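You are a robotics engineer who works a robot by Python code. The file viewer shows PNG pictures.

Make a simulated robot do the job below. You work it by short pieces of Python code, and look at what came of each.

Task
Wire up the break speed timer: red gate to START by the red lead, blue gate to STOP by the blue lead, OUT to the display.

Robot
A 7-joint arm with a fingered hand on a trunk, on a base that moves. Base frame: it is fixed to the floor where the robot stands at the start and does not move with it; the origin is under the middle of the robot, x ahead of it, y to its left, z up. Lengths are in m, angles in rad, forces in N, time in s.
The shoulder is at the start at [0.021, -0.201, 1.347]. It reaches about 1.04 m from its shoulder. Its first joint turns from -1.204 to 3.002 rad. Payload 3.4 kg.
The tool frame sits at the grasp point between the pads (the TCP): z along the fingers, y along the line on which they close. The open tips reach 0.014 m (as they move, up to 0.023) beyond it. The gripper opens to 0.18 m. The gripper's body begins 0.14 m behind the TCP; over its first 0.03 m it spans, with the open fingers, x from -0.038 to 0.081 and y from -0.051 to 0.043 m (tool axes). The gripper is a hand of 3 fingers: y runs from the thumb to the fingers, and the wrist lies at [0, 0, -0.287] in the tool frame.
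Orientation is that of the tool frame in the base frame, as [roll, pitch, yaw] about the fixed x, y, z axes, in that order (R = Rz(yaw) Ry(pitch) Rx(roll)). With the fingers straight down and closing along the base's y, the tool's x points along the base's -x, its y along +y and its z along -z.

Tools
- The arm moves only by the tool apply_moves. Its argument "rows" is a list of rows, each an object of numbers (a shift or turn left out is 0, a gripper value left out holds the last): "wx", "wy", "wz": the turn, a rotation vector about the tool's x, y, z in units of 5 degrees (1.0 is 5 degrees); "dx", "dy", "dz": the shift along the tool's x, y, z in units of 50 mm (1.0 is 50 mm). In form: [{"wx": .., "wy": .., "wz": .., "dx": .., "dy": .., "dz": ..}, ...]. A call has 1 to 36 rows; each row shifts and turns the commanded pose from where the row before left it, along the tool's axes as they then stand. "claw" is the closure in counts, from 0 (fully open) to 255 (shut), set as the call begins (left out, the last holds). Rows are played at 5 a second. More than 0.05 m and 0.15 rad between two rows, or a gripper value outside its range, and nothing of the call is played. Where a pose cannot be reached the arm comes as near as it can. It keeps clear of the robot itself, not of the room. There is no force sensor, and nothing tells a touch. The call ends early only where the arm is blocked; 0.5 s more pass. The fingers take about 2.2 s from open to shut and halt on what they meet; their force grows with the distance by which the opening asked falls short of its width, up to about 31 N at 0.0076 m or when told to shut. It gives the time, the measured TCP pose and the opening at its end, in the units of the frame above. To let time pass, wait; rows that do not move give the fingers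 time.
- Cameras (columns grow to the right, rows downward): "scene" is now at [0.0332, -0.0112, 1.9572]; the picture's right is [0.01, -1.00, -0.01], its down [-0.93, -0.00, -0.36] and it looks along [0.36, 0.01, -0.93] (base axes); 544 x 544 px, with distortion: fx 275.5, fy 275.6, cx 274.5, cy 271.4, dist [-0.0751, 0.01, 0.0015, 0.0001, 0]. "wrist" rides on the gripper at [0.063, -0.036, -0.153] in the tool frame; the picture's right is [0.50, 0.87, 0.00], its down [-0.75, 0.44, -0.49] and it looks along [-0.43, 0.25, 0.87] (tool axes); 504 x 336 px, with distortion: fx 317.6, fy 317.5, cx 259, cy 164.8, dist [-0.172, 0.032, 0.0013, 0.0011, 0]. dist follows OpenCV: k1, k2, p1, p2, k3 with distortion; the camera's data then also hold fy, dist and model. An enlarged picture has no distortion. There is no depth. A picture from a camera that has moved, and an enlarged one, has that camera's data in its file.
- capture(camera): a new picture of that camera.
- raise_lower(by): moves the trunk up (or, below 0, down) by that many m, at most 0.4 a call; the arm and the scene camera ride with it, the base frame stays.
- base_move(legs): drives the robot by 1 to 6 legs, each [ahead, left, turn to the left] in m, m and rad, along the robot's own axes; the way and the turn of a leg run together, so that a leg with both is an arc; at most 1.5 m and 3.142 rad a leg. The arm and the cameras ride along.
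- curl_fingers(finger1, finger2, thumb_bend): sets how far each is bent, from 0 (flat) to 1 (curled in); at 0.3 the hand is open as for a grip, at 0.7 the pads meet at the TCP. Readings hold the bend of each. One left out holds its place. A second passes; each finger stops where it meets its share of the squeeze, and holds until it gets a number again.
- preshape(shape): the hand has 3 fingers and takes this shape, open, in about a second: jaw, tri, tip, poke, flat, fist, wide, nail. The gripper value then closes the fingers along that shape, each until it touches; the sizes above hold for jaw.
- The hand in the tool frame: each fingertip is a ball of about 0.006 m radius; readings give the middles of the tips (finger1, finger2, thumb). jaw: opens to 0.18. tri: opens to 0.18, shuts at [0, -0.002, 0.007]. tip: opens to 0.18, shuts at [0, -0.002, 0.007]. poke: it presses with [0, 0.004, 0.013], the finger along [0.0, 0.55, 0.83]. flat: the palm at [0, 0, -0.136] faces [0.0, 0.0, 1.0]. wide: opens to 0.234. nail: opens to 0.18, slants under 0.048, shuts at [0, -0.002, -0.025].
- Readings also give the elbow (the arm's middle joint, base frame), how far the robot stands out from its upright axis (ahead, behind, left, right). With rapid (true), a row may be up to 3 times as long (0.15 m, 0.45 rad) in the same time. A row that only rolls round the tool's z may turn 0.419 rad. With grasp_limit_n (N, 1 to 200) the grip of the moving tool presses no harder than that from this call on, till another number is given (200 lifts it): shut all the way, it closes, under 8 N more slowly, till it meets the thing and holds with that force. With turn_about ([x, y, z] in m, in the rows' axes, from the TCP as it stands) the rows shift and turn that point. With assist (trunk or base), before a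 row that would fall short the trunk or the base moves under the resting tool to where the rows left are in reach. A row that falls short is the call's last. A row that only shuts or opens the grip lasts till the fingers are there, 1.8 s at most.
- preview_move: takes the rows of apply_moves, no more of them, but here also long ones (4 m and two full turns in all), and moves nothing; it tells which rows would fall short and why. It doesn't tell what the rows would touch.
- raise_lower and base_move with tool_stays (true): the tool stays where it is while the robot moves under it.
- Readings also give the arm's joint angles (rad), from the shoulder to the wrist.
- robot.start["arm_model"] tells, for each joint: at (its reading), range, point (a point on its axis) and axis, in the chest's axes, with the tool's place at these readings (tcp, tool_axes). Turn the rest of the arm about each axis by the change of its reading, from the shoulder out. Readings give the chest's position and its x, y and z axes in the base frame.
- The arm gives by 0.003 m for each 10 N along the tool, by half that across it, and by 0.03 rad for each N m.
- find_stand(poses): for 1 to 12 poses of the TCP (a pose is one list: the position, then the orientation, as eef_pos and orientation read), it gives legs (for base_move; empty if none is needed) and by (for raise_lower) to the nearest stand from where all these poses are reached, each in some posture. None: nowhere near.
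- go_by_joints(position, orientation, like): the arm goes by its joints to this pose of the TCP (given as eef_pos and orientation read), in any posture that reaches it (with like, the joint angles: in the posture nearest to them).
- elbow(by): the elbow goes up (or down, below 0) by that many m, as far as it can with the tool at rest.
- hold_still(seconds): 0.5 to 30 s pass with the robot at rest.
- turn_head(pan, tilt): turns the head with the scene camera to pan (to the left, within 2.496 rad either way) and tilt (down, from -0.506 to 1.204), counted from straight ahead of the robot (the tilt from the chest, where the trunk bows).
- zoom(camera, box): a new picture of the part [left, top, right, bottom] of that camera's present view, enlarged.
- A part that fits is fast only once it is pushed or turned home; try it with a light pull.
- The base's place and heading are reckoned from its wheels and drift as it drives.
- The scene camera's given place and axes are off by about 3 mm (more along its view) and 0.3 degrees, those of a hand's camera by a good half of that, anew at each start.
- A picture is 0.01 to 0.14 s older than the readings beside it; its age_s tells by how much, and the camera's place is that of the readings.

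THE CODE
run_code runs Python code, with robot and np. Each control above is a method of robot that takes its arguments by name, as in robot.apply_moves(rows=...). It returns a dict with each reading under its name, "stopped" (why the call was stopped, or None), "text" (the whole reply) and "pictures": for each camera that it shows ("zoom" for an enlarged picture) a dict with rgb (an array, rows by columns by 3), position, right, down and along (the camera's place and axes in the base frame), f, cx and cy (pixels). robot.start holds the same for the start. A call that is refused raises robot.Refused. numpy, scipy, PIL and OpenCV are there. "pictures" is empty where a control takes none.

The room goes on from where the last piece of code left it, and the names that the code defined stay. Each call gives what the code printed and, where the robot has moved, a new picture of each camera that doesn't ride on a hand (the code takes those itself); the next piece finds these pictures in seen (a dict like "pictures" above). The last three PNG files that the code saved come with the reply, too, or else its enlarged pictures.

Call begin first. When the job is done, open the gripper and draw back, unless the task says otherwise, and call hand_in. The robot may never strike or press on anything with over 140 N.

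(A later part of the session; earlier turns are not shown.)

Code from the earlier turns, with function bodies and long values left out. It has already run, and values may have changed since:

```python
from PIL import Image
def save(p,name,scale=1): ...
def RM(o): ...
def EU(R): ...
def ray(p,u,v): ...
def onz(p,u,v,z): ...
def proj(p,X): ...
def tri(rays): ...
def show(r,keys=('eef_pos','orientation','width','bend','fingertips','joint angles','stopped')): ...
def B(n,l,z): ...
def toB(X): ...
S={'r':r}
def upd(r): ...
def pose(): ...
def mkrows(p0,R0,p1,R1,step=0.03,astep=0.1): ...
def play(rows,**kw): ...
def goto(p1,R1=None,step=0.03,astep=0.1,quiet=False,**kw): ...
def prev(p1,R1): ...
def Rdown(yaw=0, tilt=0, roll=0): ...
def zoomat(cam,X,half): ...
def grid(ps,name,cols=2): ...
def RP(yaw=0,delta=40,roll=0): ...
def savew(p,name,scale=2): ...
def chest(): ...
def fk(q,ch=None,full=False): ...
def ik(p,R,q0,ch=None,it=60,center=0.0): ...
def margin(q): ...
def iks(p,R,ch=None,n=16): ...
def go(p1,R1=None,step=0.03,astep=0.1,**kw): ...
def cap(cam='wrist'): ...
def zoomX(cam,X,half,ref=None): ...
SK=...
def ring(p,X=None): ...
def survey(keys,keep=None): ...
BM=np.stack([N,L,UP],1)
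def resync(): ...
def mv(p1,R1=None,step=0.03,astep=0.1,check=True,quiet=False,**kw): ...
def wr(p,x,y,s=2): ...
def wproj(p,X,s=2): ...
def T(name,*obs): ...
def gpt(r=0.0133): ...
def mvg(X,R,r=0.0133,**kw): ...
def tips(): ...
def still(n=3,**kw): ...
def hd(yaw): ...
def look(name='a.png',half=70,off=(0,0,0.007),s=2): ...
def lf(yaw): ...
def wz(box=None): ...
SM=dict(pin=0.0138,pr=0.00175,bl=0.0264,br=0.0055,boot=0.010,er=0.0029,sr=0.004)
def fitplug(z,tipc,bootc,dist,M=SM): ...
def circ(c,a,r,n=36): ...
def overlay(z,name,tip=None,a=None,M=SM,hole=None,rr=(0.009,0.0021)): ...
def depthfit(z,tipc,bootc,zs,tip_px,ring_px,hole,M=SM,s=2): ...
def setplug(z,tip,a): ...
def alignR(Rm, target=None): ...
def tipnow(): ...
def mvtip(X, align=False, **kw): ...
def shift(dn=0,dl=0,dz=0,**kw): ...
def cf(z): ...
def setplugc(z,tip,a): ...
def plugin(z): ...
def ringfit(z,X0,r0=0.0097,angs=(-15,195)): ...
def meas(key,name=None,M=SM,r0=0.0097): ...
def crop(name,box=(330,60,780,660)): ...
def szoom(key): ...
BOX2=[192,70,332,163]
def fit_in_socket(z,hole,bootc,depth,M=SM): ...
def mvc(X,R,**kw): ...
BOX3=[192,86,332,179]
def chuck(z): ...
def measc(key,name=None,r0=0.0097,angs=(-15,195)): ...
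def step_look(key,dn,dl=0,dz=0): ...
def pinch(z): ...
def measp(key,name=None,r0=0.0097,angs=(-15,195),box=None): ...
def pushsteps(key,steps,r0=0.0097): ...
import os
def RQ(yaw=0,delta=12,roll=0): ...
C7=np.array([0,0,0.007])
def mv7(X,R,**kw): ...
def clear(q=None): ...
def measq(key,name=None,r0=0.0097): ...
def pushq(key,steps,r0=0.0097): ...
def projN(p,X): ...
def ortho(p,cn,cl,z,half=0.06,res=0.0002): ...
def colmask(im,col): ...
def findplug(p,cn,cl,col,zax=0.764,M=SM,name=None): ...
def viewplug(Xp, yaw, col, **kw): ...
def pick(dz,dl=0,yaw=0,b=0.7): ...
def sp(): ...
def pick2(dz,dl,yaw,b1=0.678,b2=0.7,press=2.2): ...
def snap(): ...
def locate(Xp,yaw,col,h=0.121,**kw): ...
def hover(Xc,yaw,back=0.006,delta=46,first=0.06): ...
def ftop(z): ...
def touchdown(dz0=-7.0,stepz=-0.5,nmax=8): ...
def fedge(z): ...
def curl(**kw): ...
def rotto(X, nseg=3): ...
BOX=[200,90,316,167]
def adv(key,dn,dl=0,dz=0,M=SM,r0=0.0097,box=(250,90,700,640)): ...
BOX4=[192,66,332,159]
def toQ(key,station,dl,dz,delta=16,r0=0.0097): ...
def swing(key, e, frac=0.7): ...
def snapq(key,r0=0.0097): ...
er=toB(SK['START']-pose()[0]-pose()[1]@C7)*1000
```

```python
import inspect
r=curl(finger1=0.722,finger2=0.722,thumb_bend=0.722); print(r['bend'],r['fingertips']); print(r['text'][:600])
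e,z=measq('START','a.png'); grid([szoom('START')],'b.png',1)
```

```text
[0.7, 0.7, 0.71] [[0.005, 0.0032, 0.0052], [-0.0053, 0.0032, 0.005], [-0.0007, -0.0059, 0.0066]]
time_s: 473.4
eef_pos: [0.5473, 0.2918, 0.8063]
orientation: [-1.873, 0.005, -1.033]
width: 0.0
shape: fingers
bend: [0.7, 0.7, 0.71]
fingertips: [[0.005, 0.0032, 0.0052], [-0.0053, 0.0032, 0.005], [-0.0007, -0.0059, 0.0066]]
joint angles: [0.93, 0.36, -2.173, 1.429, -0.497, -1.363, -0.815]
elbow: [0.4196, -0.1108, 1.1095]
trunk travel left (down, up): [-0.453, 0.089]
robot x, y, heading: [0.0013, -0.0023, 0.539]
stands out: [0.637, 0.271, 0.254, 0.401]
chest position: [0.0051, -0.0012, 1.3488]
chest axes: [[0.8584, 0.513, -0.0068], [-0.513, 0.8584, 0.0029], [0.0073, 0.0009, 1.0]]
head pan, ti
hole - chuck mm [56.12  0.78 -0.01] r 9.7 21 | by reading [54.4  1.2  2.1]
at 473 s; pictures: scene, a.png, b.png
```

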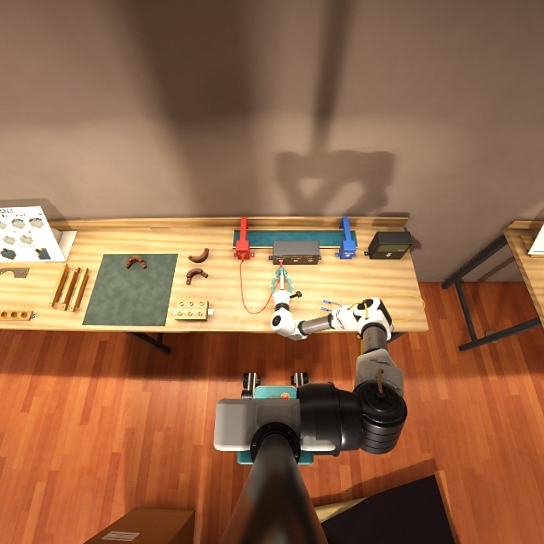

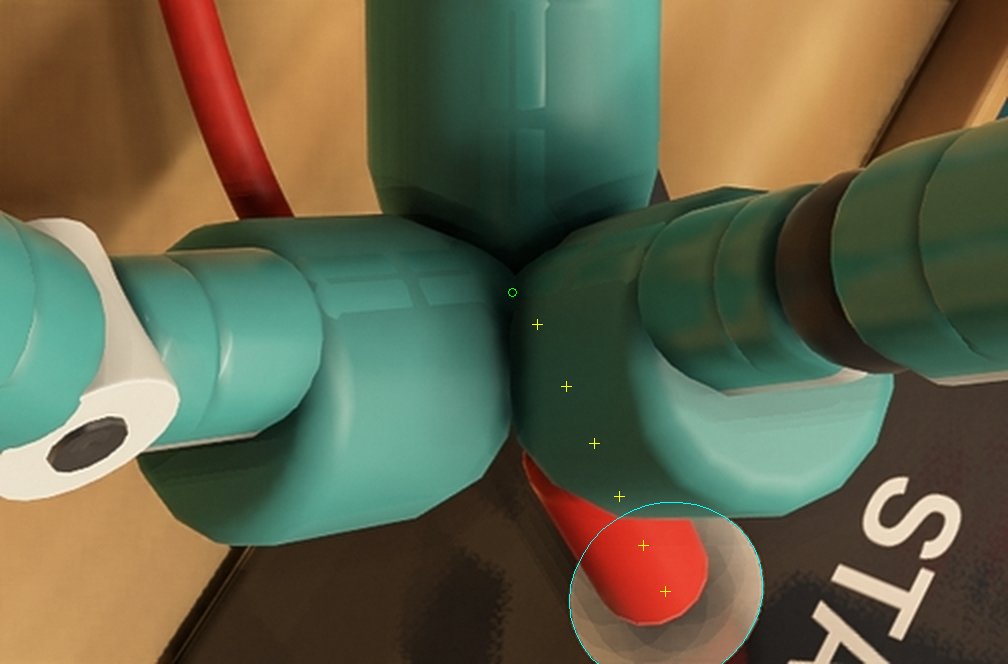

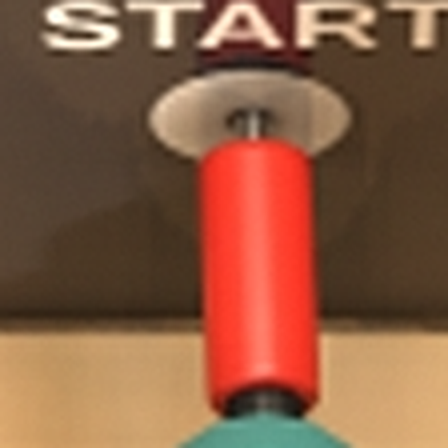

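```python
r=curl(finger1=0.742,finger2=0.742,thumb_bend=0.742); print(r['bend'],r['fingertips'])
r=upd(robot.hold_still(seconds=0.5)); print(r['bend'],r['fingertips'])
e,z=measq('START','a.png'); grid([szoom('START')],'b.png',1)
```

```text
[0.71, 0.71, 0.71] [[0.0049, 0.0031, 0.0041], [-0.0055, 0.0034, 0.0039], [0.0003, -0.0045, 0.0056]]
[0.71, 0.71, 0.71] [[0.0049, 0.0031, 0.0041], [-0.0055, 0.0034, 0.0039], [0.0003, -0.0045, 0.0056]]
hole - chuck mm [56.12  0.74 -0.03] r 9.71 24 | by reading [54.5  1.1  2.1]
at 475 s; pictures: scene, a.png, b.png
```

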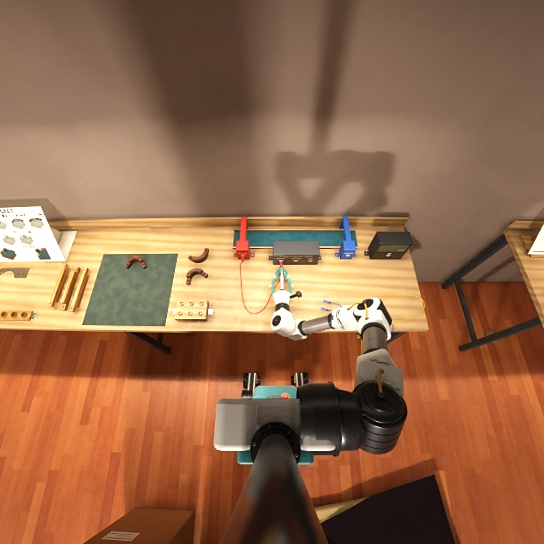

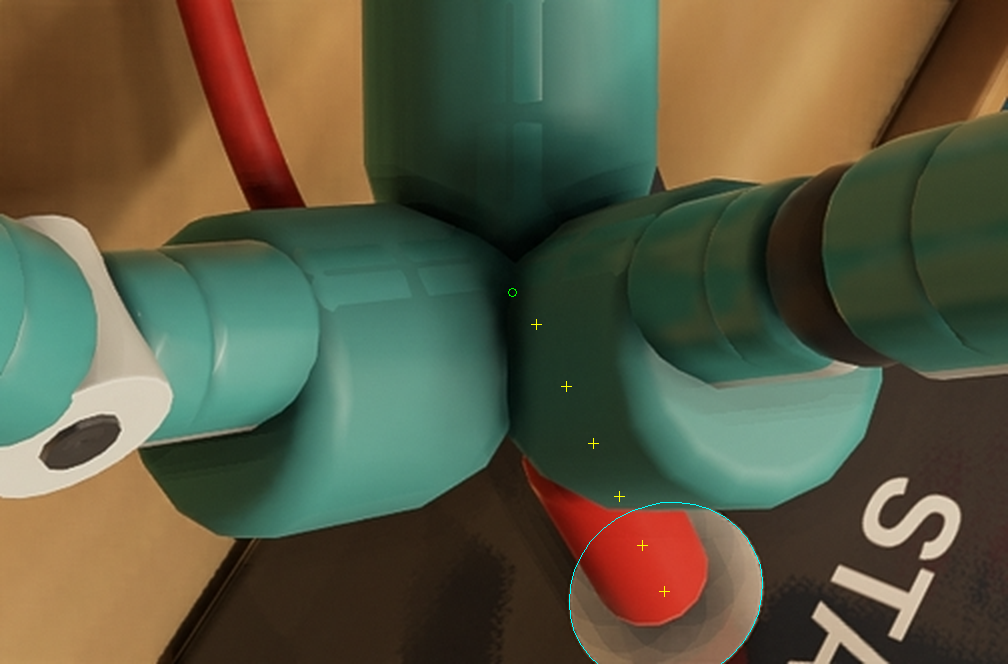

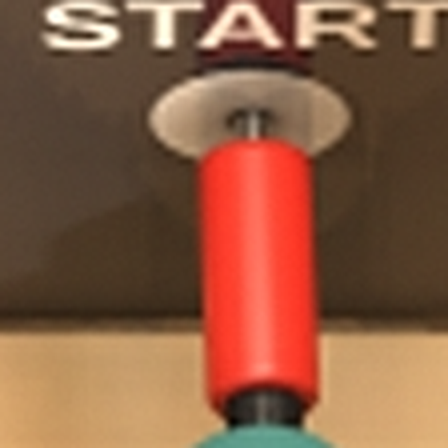

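```python
r=curl(thumb_bend=0.80); print(r['bend'],r['fingertips'])
r=upd(robot.hold_still(seconds=0.5)); print(r['bend'],r['fingertips'])
print(tips()*1000-np.r_[toB(SK['START'])*1000])
```

```text
[0.7, 0.7, 0.73] [[0.0041, 0.0062, 0.0048], [-0.0047, 0.0056, 0.0043], [-0.0003, 0.0003, 0.0048]]
[0.7, 0.7, 0.73] [[0.0041, 0.0062, 0.0048], [-0.0047, 0.0056, 0.0043], [-0.0003, 0.0003, 0.0048]]
[[-58.4152  -5.1983  -7.3458]
 [-58.7084   3.5982  -6.5802]
 [-56.6565  -0.8276  -1.6913]]
at 476 s; pictures: scene
```

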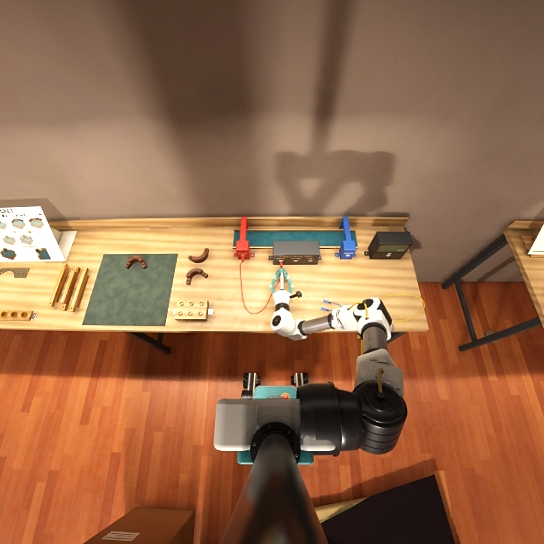

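```python
pushq('START',[(0,-0.8,3.2),(5,0,0),(4,0,0),(2.5,0,0)])
```

```text
at [ 0.6208 -0.0292  0.8092] err mm [-0.7  2.3 -0.6] ang [ 0.29  0.31 -0.04] q [ 0.95  0.36 -2.19  1.45 -0.48 -1.37 -0.81] w 0.0
hole - chuck mm [53.14  0.25 -2.9 ] r 9.63 31 | by reading [53.1  0.2 -0.8]
    [[0.0041, 0.0062, 0.0048], [-0.0047, 0.0056, 0.0043], [-0.0003, 0.0003, 0.0048]]
at [ 0.6246 -0.0302  0.8088] err mm [-1.9  1.2 -1. ] ang [ 0.29  0.31 -0.04] q [ 0.95  0.36 -2.19  1.44 -0.48 -1.36 -0.81] w 0.0
hole - chuck mm [49.51  0.45 -2.84] r 9.61 32 | by reading [49.3  1.3 -0.4]
    [[0.0041, 0.0062, 0.0048], [-0.0047, 0.0056, 0.0043], [-0.0003, 0.0003, 0.0048]]
at [ 0.6278 -0.0304  0.8102] err mm [-2.6  1.   0.4] ang [ 0.29  0.31 -0.04] q [ 0.95  0.36 -2.18  1.43 -0.48 -1.35 -0.81] w 0.0
hole - chuck mm [47.3   0.84 -3.12] r 9.68 32 | by reading [46.1  1.5 -1.8]
    [[0.0052, 0.0072, 0.0049], [-0.0048, 0.007, 0.0051], [-0.0003, 0.0003, 0.0048]]
at [ 0.6289 -0.0278  0.811 ] err mm [-4.   3.6  1.2] ang [0.23 0.37 0.19] q [ 0.96  0.36 -2.18  1.43 -0.48 -1.35 -0.81] w 0.0
hole - chuck mm [45.8   0.29 -3.17] r 9.66 34 | by reading [45.  -1.1 -2.6]
    [[0.0052, 0.0072, 0.0049], [-0.0048, 0.007, 0.0051], [0.0001, 0.0012, 0.0043]]
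at 479 s; pictures: scene, a.png
```

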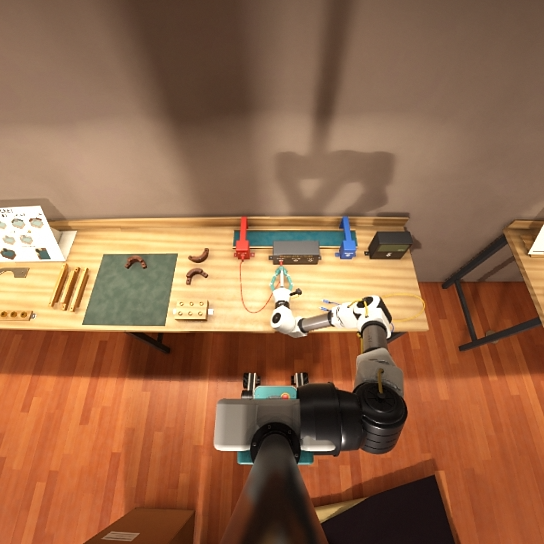

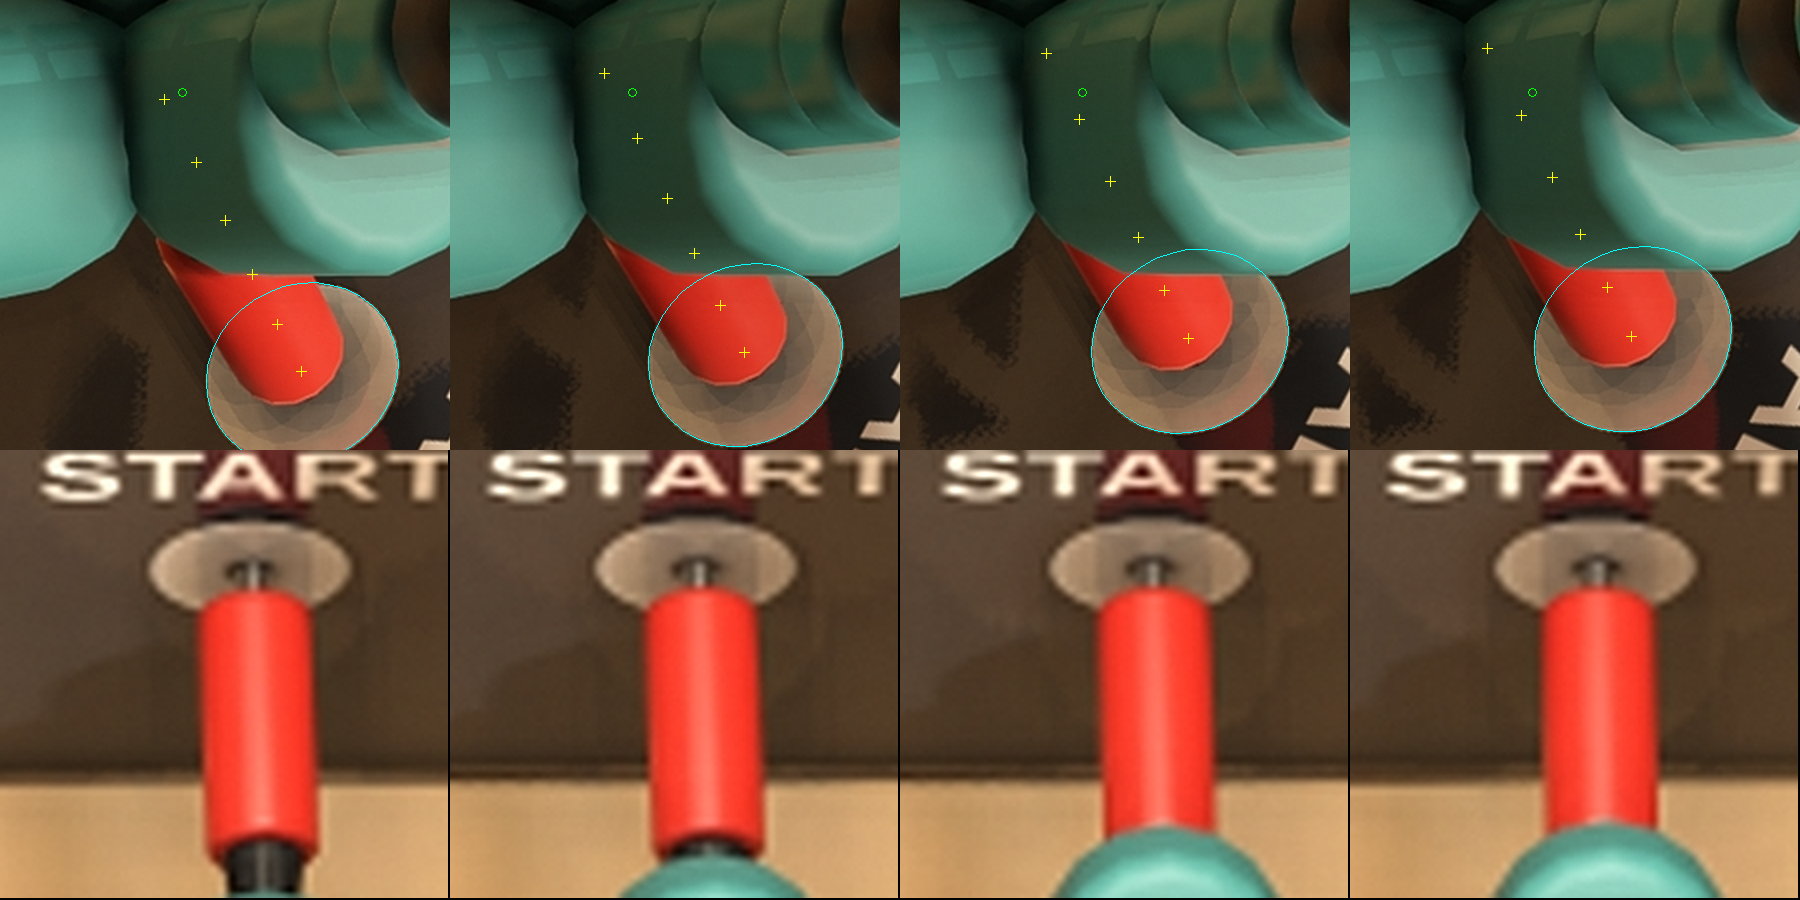

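```python
pushq('START',[(2.5,-0.4,-0.2),(2.5,-0.4,0),(2.5,-0.4,0)])
```

```text
at [ 0.6303 -0.029   0.8101] err mm [-5.2  2.8  0.5] ang [0.23 0.37 0.19] q [ 0.95  0.35 -2.18  1.42 -0.48 -1.34 -0.81] w 0.0
hole - chuck mm [45.85  0.43 -2.97] r 9.71 35 | by reading [43.6  0.  -1.7]
    [[0.0052, 0.0076, 0.004], [-0.0047, 0.0078, 0.0056], [0.0006, 0.0027, 0.0034]]
at [ 0.6313 -0.028   0.8097] err mm [-6.7  4.3  0.1] ang [0.23 0.49 0.31] q [ 0.96  0.35 -2.18  1.42 -0.48 -1.34 -0.81] w 0.0
hole - chuck mm [43.78 -0.35 -2.31] r 9.65 38 | by reading [42.6 -1.  -1.3]
    [[0.0052, 0.0076, 0.004], [-0.0047, 0.0078, 0.0056], [0.0006, 0.0027, 0.0034]]
at [ 0.6319 -0.0297  0.8085] err mm [-8.6  2.9 -1.1] ang [0.23 0.66 0.37] q [ 0.96  0.35 -2.18  1.41 -0.48 -1.33 -0.81] w 0.0
hole - chuck mm [40.08 -0.19 -1.61] r 9.62 38 | by reading [42.   0.7 -0.1]
    [[0.0046, 0.009, 0.0055], [-0.0049, 0.0097, 0.0047], [0.0005, 0.0061, 0.0012]]
at 481 s; pictures: scene, a.png
```

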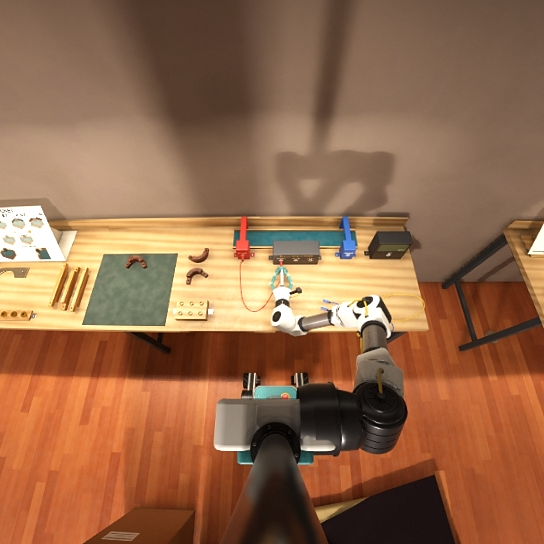

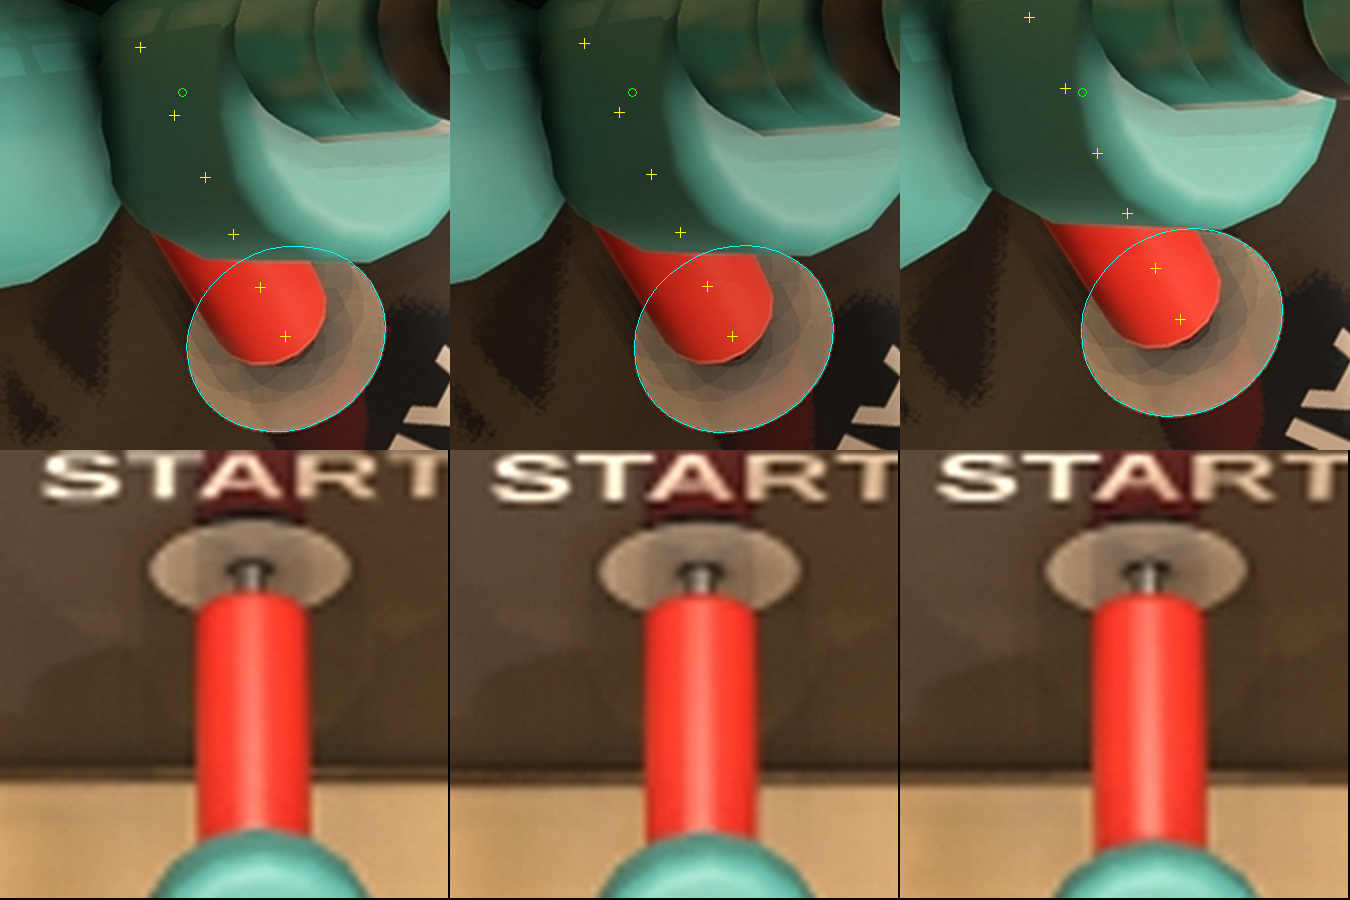

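```python
pushq('START',[(0,0,2),(0,0,2)])
```

```text
at [ 0.633  -0.029   0.8096] err mm [-7.5  3.7 -2. ] ang [0.23 0.66 0.37] q [ 0.96  0.35 -2.18  1.42 -0.47 -1.33 -0.81] w 0.0
hole - chuck mm [41.16  0.21 -3.45] r 9.72 38 | by reading [40.9 -0.  -1.2]
    [[0.0047, 0.0117, 0.0046], [-0.0059, 0.0106, 0.0049], [0.0005, 0.0061, 0.0012]]
at [ 0.6347 -0.0286  0.8131] err mm [-5.7  4.  -0.5] ang [0.29 0.72 0.19] q [ 0.96  0.36 -2.18  1.42 -0.47 -1.33 -0.82] w 0.0
hole - chuck mm [40.35  0.51 -4.77] r 9.67 38 | by reading [39.2 -0.4 -4.7]
    [[0.0047, 0.0117, 0.0046], [-0.0059, 0.0106, 0.0049], [0.0004, 0.0064, 0.0011]]
at 482 s; pictures: scene, a.png
```

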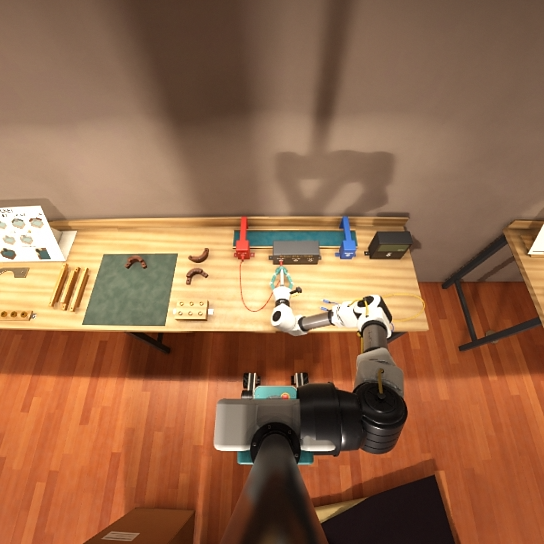

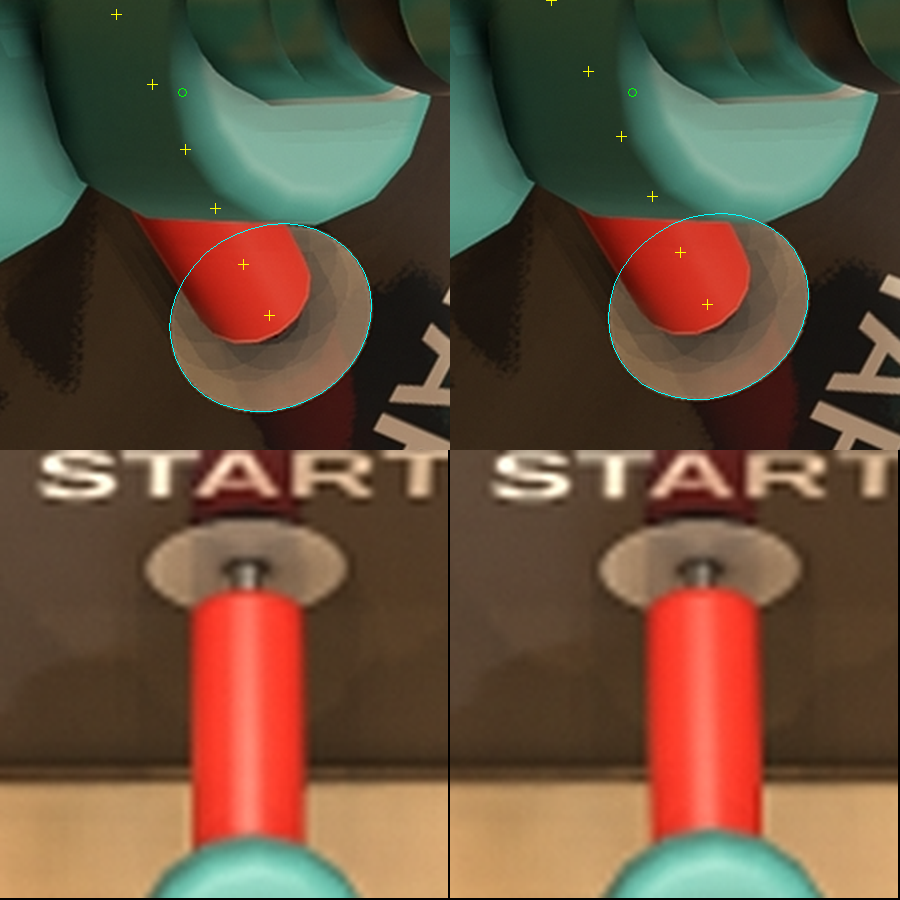

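```python
def tipsrel(key,e):
    p,R=pose(); t=np.array(S['r']['fingertips'])
    return ((t-C7)@R.T@BM*1000-e).round(1)
def pushq2(key,steps,r0=0.0097):
    ims=[];ims2=[]
    for s in steps:
        shift(*s); e,z=measq(key,'t.png',r0); ims.append(crop('t.png',(330,200,780,650))); ims2.append(szoom(key)); print('   ',S['r']['fingertips'],'rel',tipsrel(key,e).tolist())
    grid(ims+ims2,'a.png',len(steps)); os.remove('t.png'); return e
e=pushq2('START',[(2,-0.2,0.8),(2,-0.3,0.8)])
```

```text
at [ 0.6349 -0.0286  0.8134] err mm [-7.6  4.3 -1. ] ang [0.29 0.72 0.19] q [ 0.96  0.36 -2.18  1.42 -0.47 -1.33 -0.82] w 0.0
hole - chuck mm [40.22  0.49 -5.24] r 9.67 35 | by reading [39.  -0.4 -5. ]
    [[0.0047, 0.0117, 0.0046], [-0.0059, 0.0106, 0.0049], [0.0004, 0.0064, 0.0011]] rel [[-46.1, -5.2, -5.2], [-45.5, 5.4, -4.2], [-47.8, -0.9, 0.9]]
at [ 0.6365 -0.0286  0.8142] err mm [-8.   4.5 -1. ] ang [0.29 0.72 0.19] q [ 0.96  0.36 -2.17  1.42 -0.47 -1.33 -0.82] w 0.0
hole - chuck mm [38.49  0.13 -5.82] r 9.64 35 | by reading [37.4 -0.4 -5.8]
    [[0.0057, 0.0112, 0.0044], [-0.0059, 0.0106, 0.0049], [0.0, 0.0073, -0.0004]] rel [[-44.4, -5.8, -4.1], [-43.7, 5.8, -3.6], [-47.8, -0.1, 1.1]]
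at 483 s; pictures: scene, a.png
```

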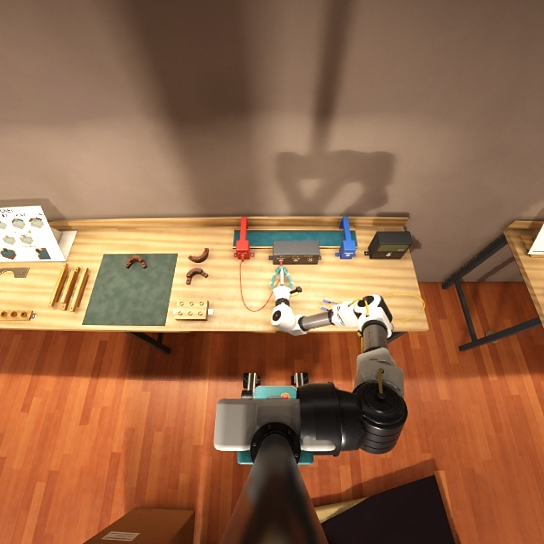

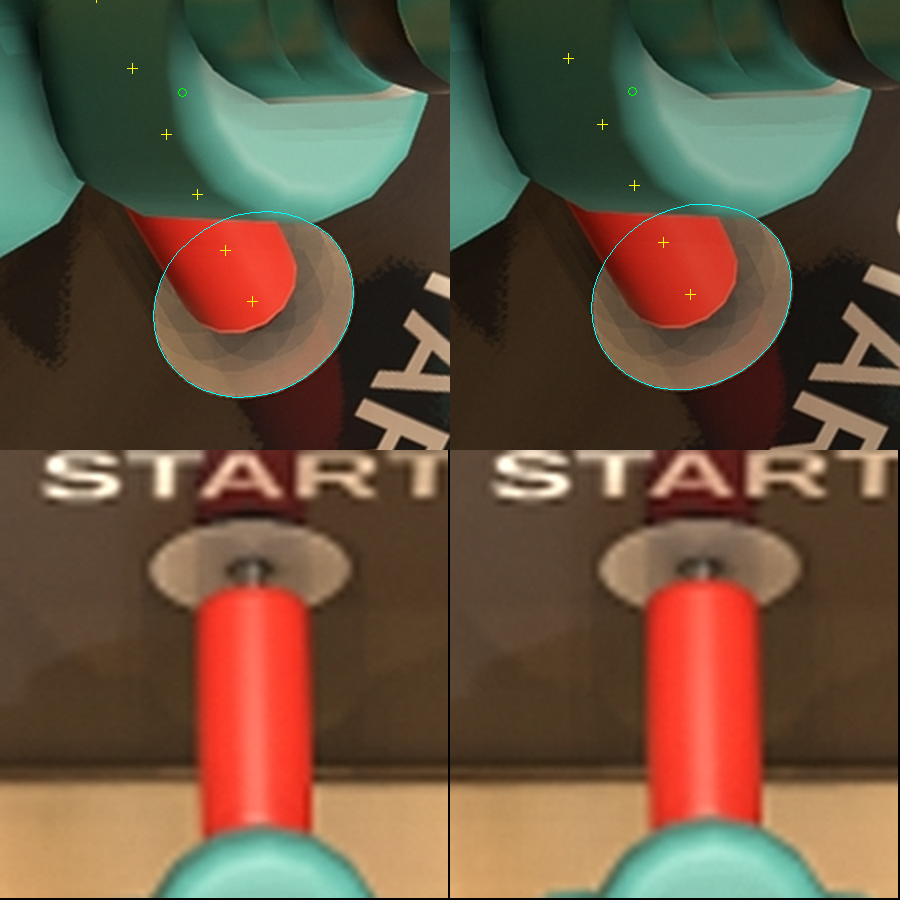

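```python
e=pushq2('START',[(2,-0.3,0.2),(2,-0.3,0.3)])
```

```text
at [ 0.6399 -0.03    0.814 ] err mm [-6.6  3.5 -1.4] ang [0.29 0.72 0.19] q [ 0.96  0.36 -2.17  1.42 -0.47 -1.32 -0.82] w 0.0
hole - chuck mm [34.25  0.47 -6.58] r 9.61 32 | by reading [34.   1.  -5.6]
    [[0.0057, 0.0112, 0.0044], [-0.0059, 0.0106, 0.0049], [0.0, 0.0073, -0.0004]] rel [[-40.1, -6.1, -3.3], [-39.5, 5.5, -2.9], [-43.5, -0.5, 1.9]]
at [ 0.639  -0.0304  0.8134] err mm [-9.4  3.4 -2.3] ang [0.28 0.66 0.31] q [ 0.96  0.36 -2.17  1.42 -0.47 -1.32 -0.82] w 0.0
hole - chuck mm [35.47  1.48 -7.17] r 9.7 31 | by reading [34.9  1.4 -5. ]
    [[0.0057, 0.0112, 0.0044], [-0.0044, 0.0115, 0.005], [0.0, 0.0073, -0.0004]] rel [[-41.3, -7.2, -2.7], [-40.9, 2.9, -3.2], [-44.7, -1.5, 2.5]]
at 484 s; pictures: scene, a.png
```

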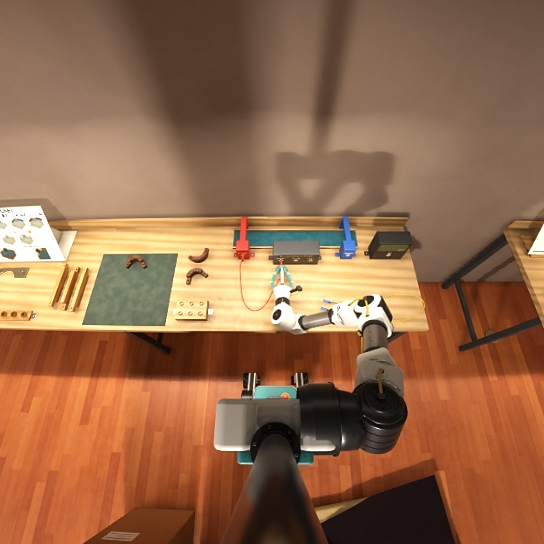

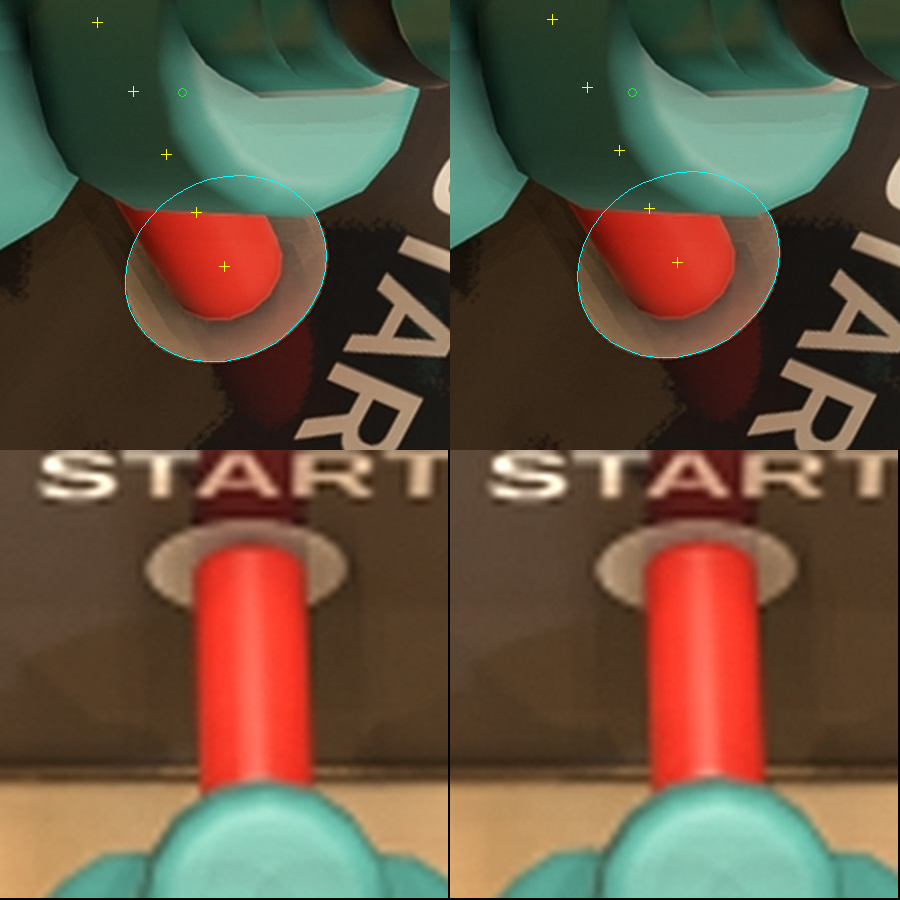

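```python
e=pushq2('START',[(-4,0.8,-1.5),(-6,1,-2),(-8,0.5,0),(-10,0,0)])
```

```text
at [ 0.6392 -0.03    0.8131] err mm [-5.3  3.  -1.1] ang [0.34 0.6  0.14] q [ 0.96  0.36 -2.17  1.41 -0.47 -1.32 -0.82] w 0.0
hole - chuck mm [35.05  0.47 -6.47] r 9.68 33 | by reading [34.7  1.  -4.7]
    [[0.0057, 0.0112, 0.0044], [-0.0051, 0.0113, 0.0052], [0.0, 0.0073, -0.0004]] rel [[-40.9, -6.1, -3.5], [-40.2, 4.7, -3.7], [-44.3, -0.5, 1.7]]
at [ 0.636  -0.0292  0.8121] err mm [-2.4  2.8 -0.1] ang [ 0.34  0.31 -0.04] q [ 0.96  0.36 -2.17  1.41 -0.48 -1.33 -0.81] w 0.0
hole - chuck mm [38.13  1.59 -4.94] r 9.71 34 | by reading [37.9  0.2 -3.7]
    [[0.0052, 0.0112, 0.0053], [-0.0051, 0.0113, 0.0052], [-0.0001, 0.006, 0.0016]] rel [[-43.1, -6.7, -5.3], [-43.2, 3.6, -5.3], [-45.1, -1.5, 0.8]]
at [ 0.6281 -0.0298  0.8118] err mm [-2.4  1.7 -0.4] ang [ 0.34  0.31 -0.04] q [ 0.95  0.36 -2.17  1.43 -0.48 -1.35 -0.82] w 0.0
hole - chuck mm [46.32  0.77 -4.92] r 9.69 40 | by reading [45.8  0.8 -3.4]
    [[0.0052, 0.0112, 0.0053], [-0.0051, 0.0113, 0.0052], [-0.0001, 0.006, 0.0016]] rel [[-51.3, -5.9, -5.3], [-51.4, 4.4, -5.3], [-53.3, -0.6, 0.8]]
at [ 0.6181 -0.028   0.8118] err mm [-2.4  3.4 -0.4] ang [ 0.23  0.37 -0.04] q [ 0.94  0.37 -2.17  1.46 -0.49 -1.37 -0.83] w 0.0
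hole - chuck mm [57.21  0.79 -4.99] r 9.73 29 | by reading [55.8 -0.9 -3.4]
    [[0.0052, 0.0112, 0.0053], [-0.0051, 0.0113, 0.0052], [-0.0001, 0.006, 0.0016]] rel [[-62.2, -5.9, -5.2], [-62.3, 4.4, -5.2], [-64.2, -0.7, 0.9]]
at 488 s; pictures: scene, a.png
```

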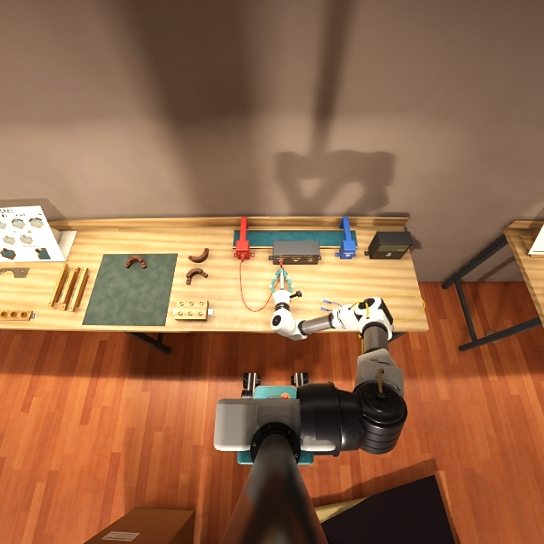

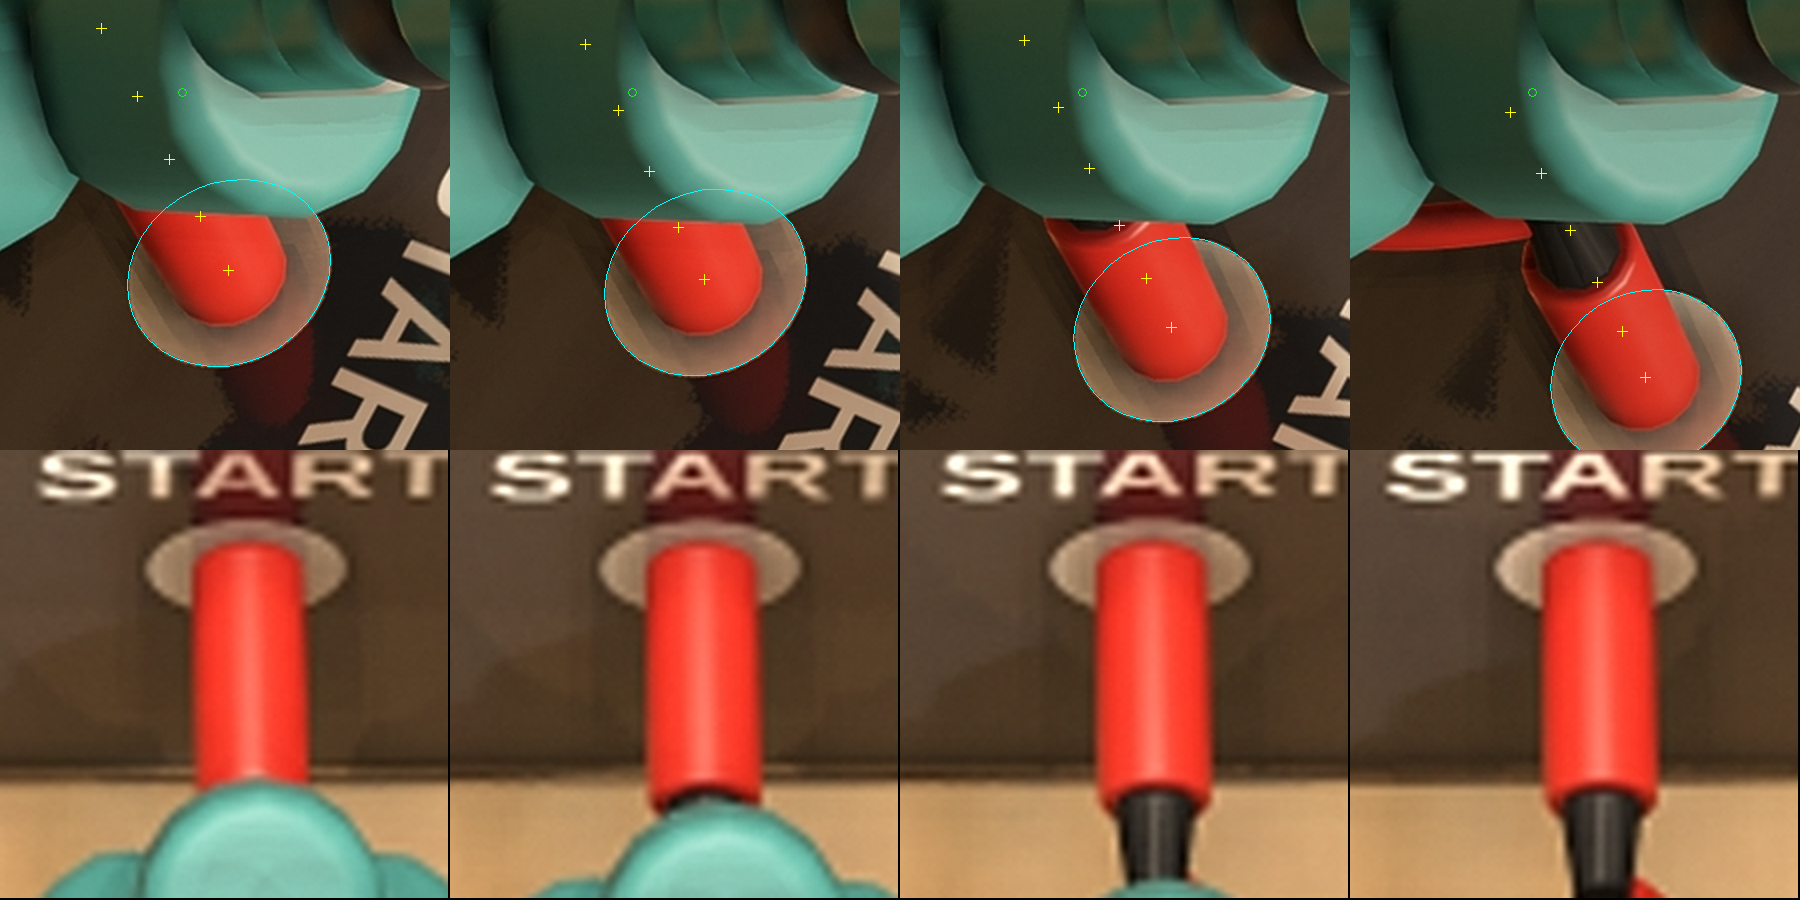

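```python
print(SM, BOX, BOX2, BOX3, BOX4, C7)
print(S['r']['bend'])
shift(-5,0,30,step=0.008); shift(-10,0,50,step=0.015)
r=curl(finger1=0.66,finger2=0.66,thumb_bend=0.66); print(r['bend'],r['fingertips'])
```

```text
{'pin': 0.0138, 'pr': 0.00175, 'bl': 0.0264, 'br': 0.0055, 'boot': 0.01, 'er': 0.0029, 'sr': 0.004} [200, 90, 316, 167] [192, 70, 332, 163] [192, 86, 332, 179] [192, 66, 332, 159] [0.    0.    0.007]
[0.69, 0.69, 0.77]
at [ 0.6119 -0.0298  0.8413] err mm [-3.6  1.7 -0.9] ang [ 0.23  0.37 -0.04] q [ 0.98  0.4  -2.17  1.56 -0.48 -1.42 -0.87] w 0.0
at [ 0.603  -0.0308  0.8898] err mm [-2.4  0.7 -2.4] ang [ 0.23  0.37 -0.04] q [ 1.04  0.45 -2.15  1.74 -0.45 -1.49 -0.96] w 0.0
[0.66, 0.66, 0.66] [[0.0129, 0.0082, 0.0073], [-0.013, 0.0081, 0.0063], [-0.0002, -0.0153, 0.0065]]
at 491 s; pictures: scene
```

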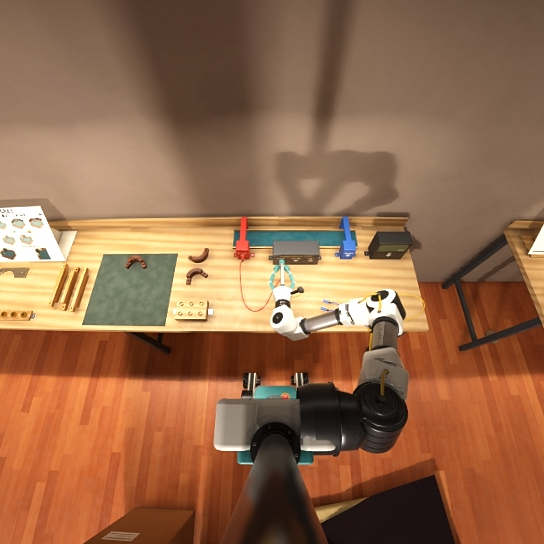

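```python
mv7(B(0.56,-0.05,0.93),RQ(0,55),step=0.02)
mv7(B(0.53,-0.10,0.93),RP(20,75),step=0.02)
r=curl(finger1=0.662,finger2=0.12,thumb_bend=0.662); print(r['bend'],r['fingertips'],clear())
zs=zoomX('scene',B(0.5,-0.36,0.76),90); save(zs,'a.png')
savew(cap(),'b.png')
```

```text
at [ 0.5549 -0.0483  0.9351] err mm [-1.   1.7 -0.6] ang [0.11 0.19 0.08] q [ 1.3   0.62 -1.92  2.17  0.46 -1.4  -1.34] w 0.0115
at [ 0.5249 -0.0988  0.9389] err mm [-3.4  1.8  2.1] ang [ 0.2   0.02 -0.02] q [ 1.03  0.76 -1.38  2.15  0.92 -1.48 -0.05] w 0.0115
[0.66, 0.25, 0.66] [[0.0129, 0.0082, 0.0073], [-0.091, 0.0519, 0.0018], [-0.0002, -0.0153, 0.0065]] {'block': array([ 0.39 , -0.102,  1.202]), 'ax6': array([ 0.95, -0.23,  0.22]), 'wrist': array([ 0.453, -0.117,  1.217]), 'fore': array([ 0.335, -0.337,  1.19 ]), 'elbow': array([ 0.281, -0.442,  1.198])}
at 499 s; pictures: scene, a.png, b.png
```

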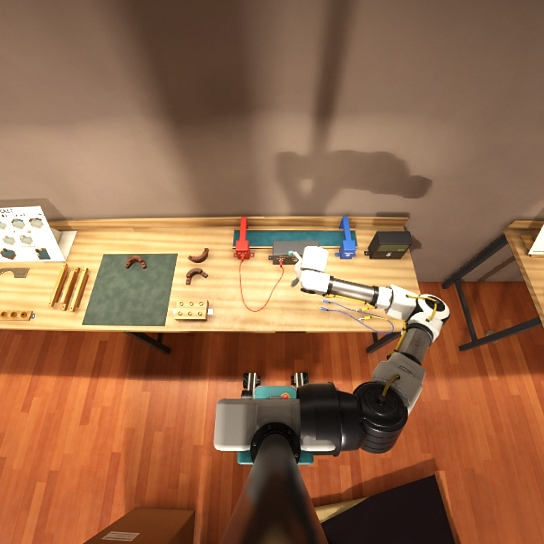

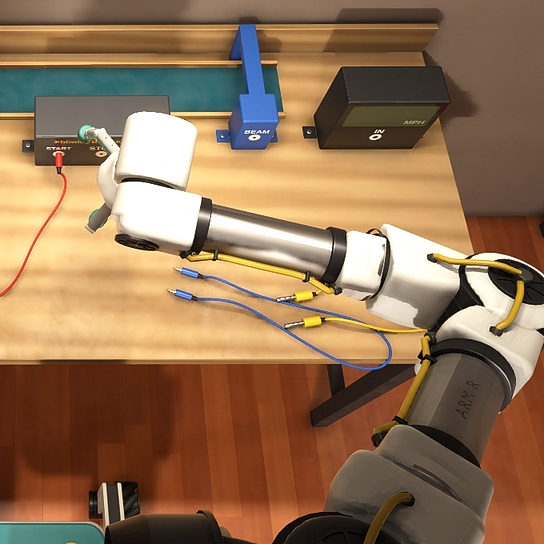

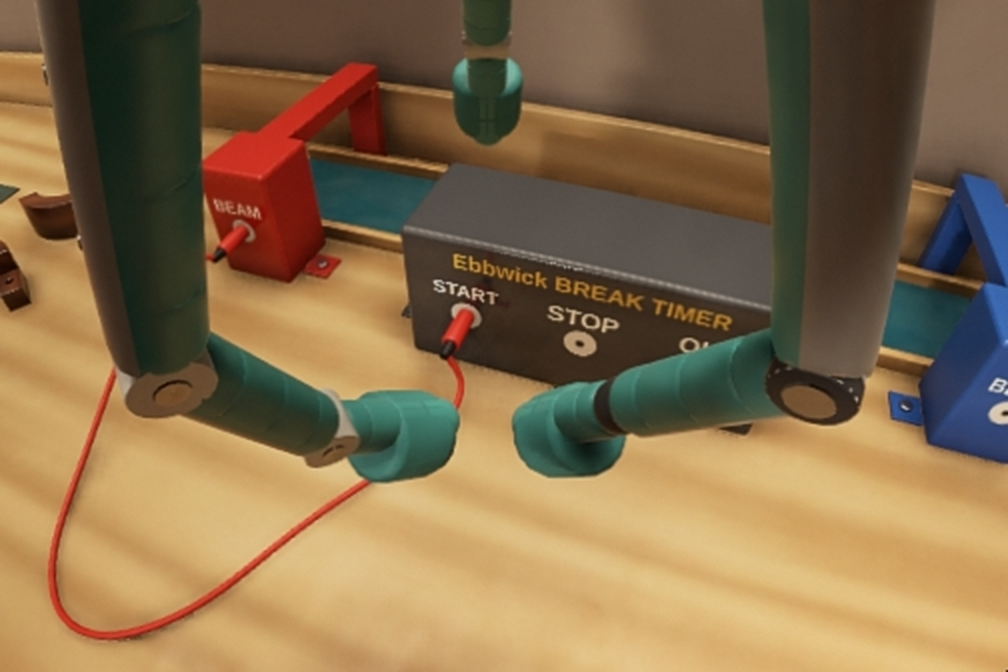

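```python
zs=zoomX('scene',B(0.44,-0.37,0.76),45); save(zs,'a.png',2) if 'scale' in inspect.getsource(save) else save(zs,'a.png')
im,nn,ll=ortho(zs,0.44,-0.37,0.763,half=0.18,res=0.0004); Image.fromarray(im).save('b.png')
```

```text
at 499 s; pictures: a.png, b.png
```

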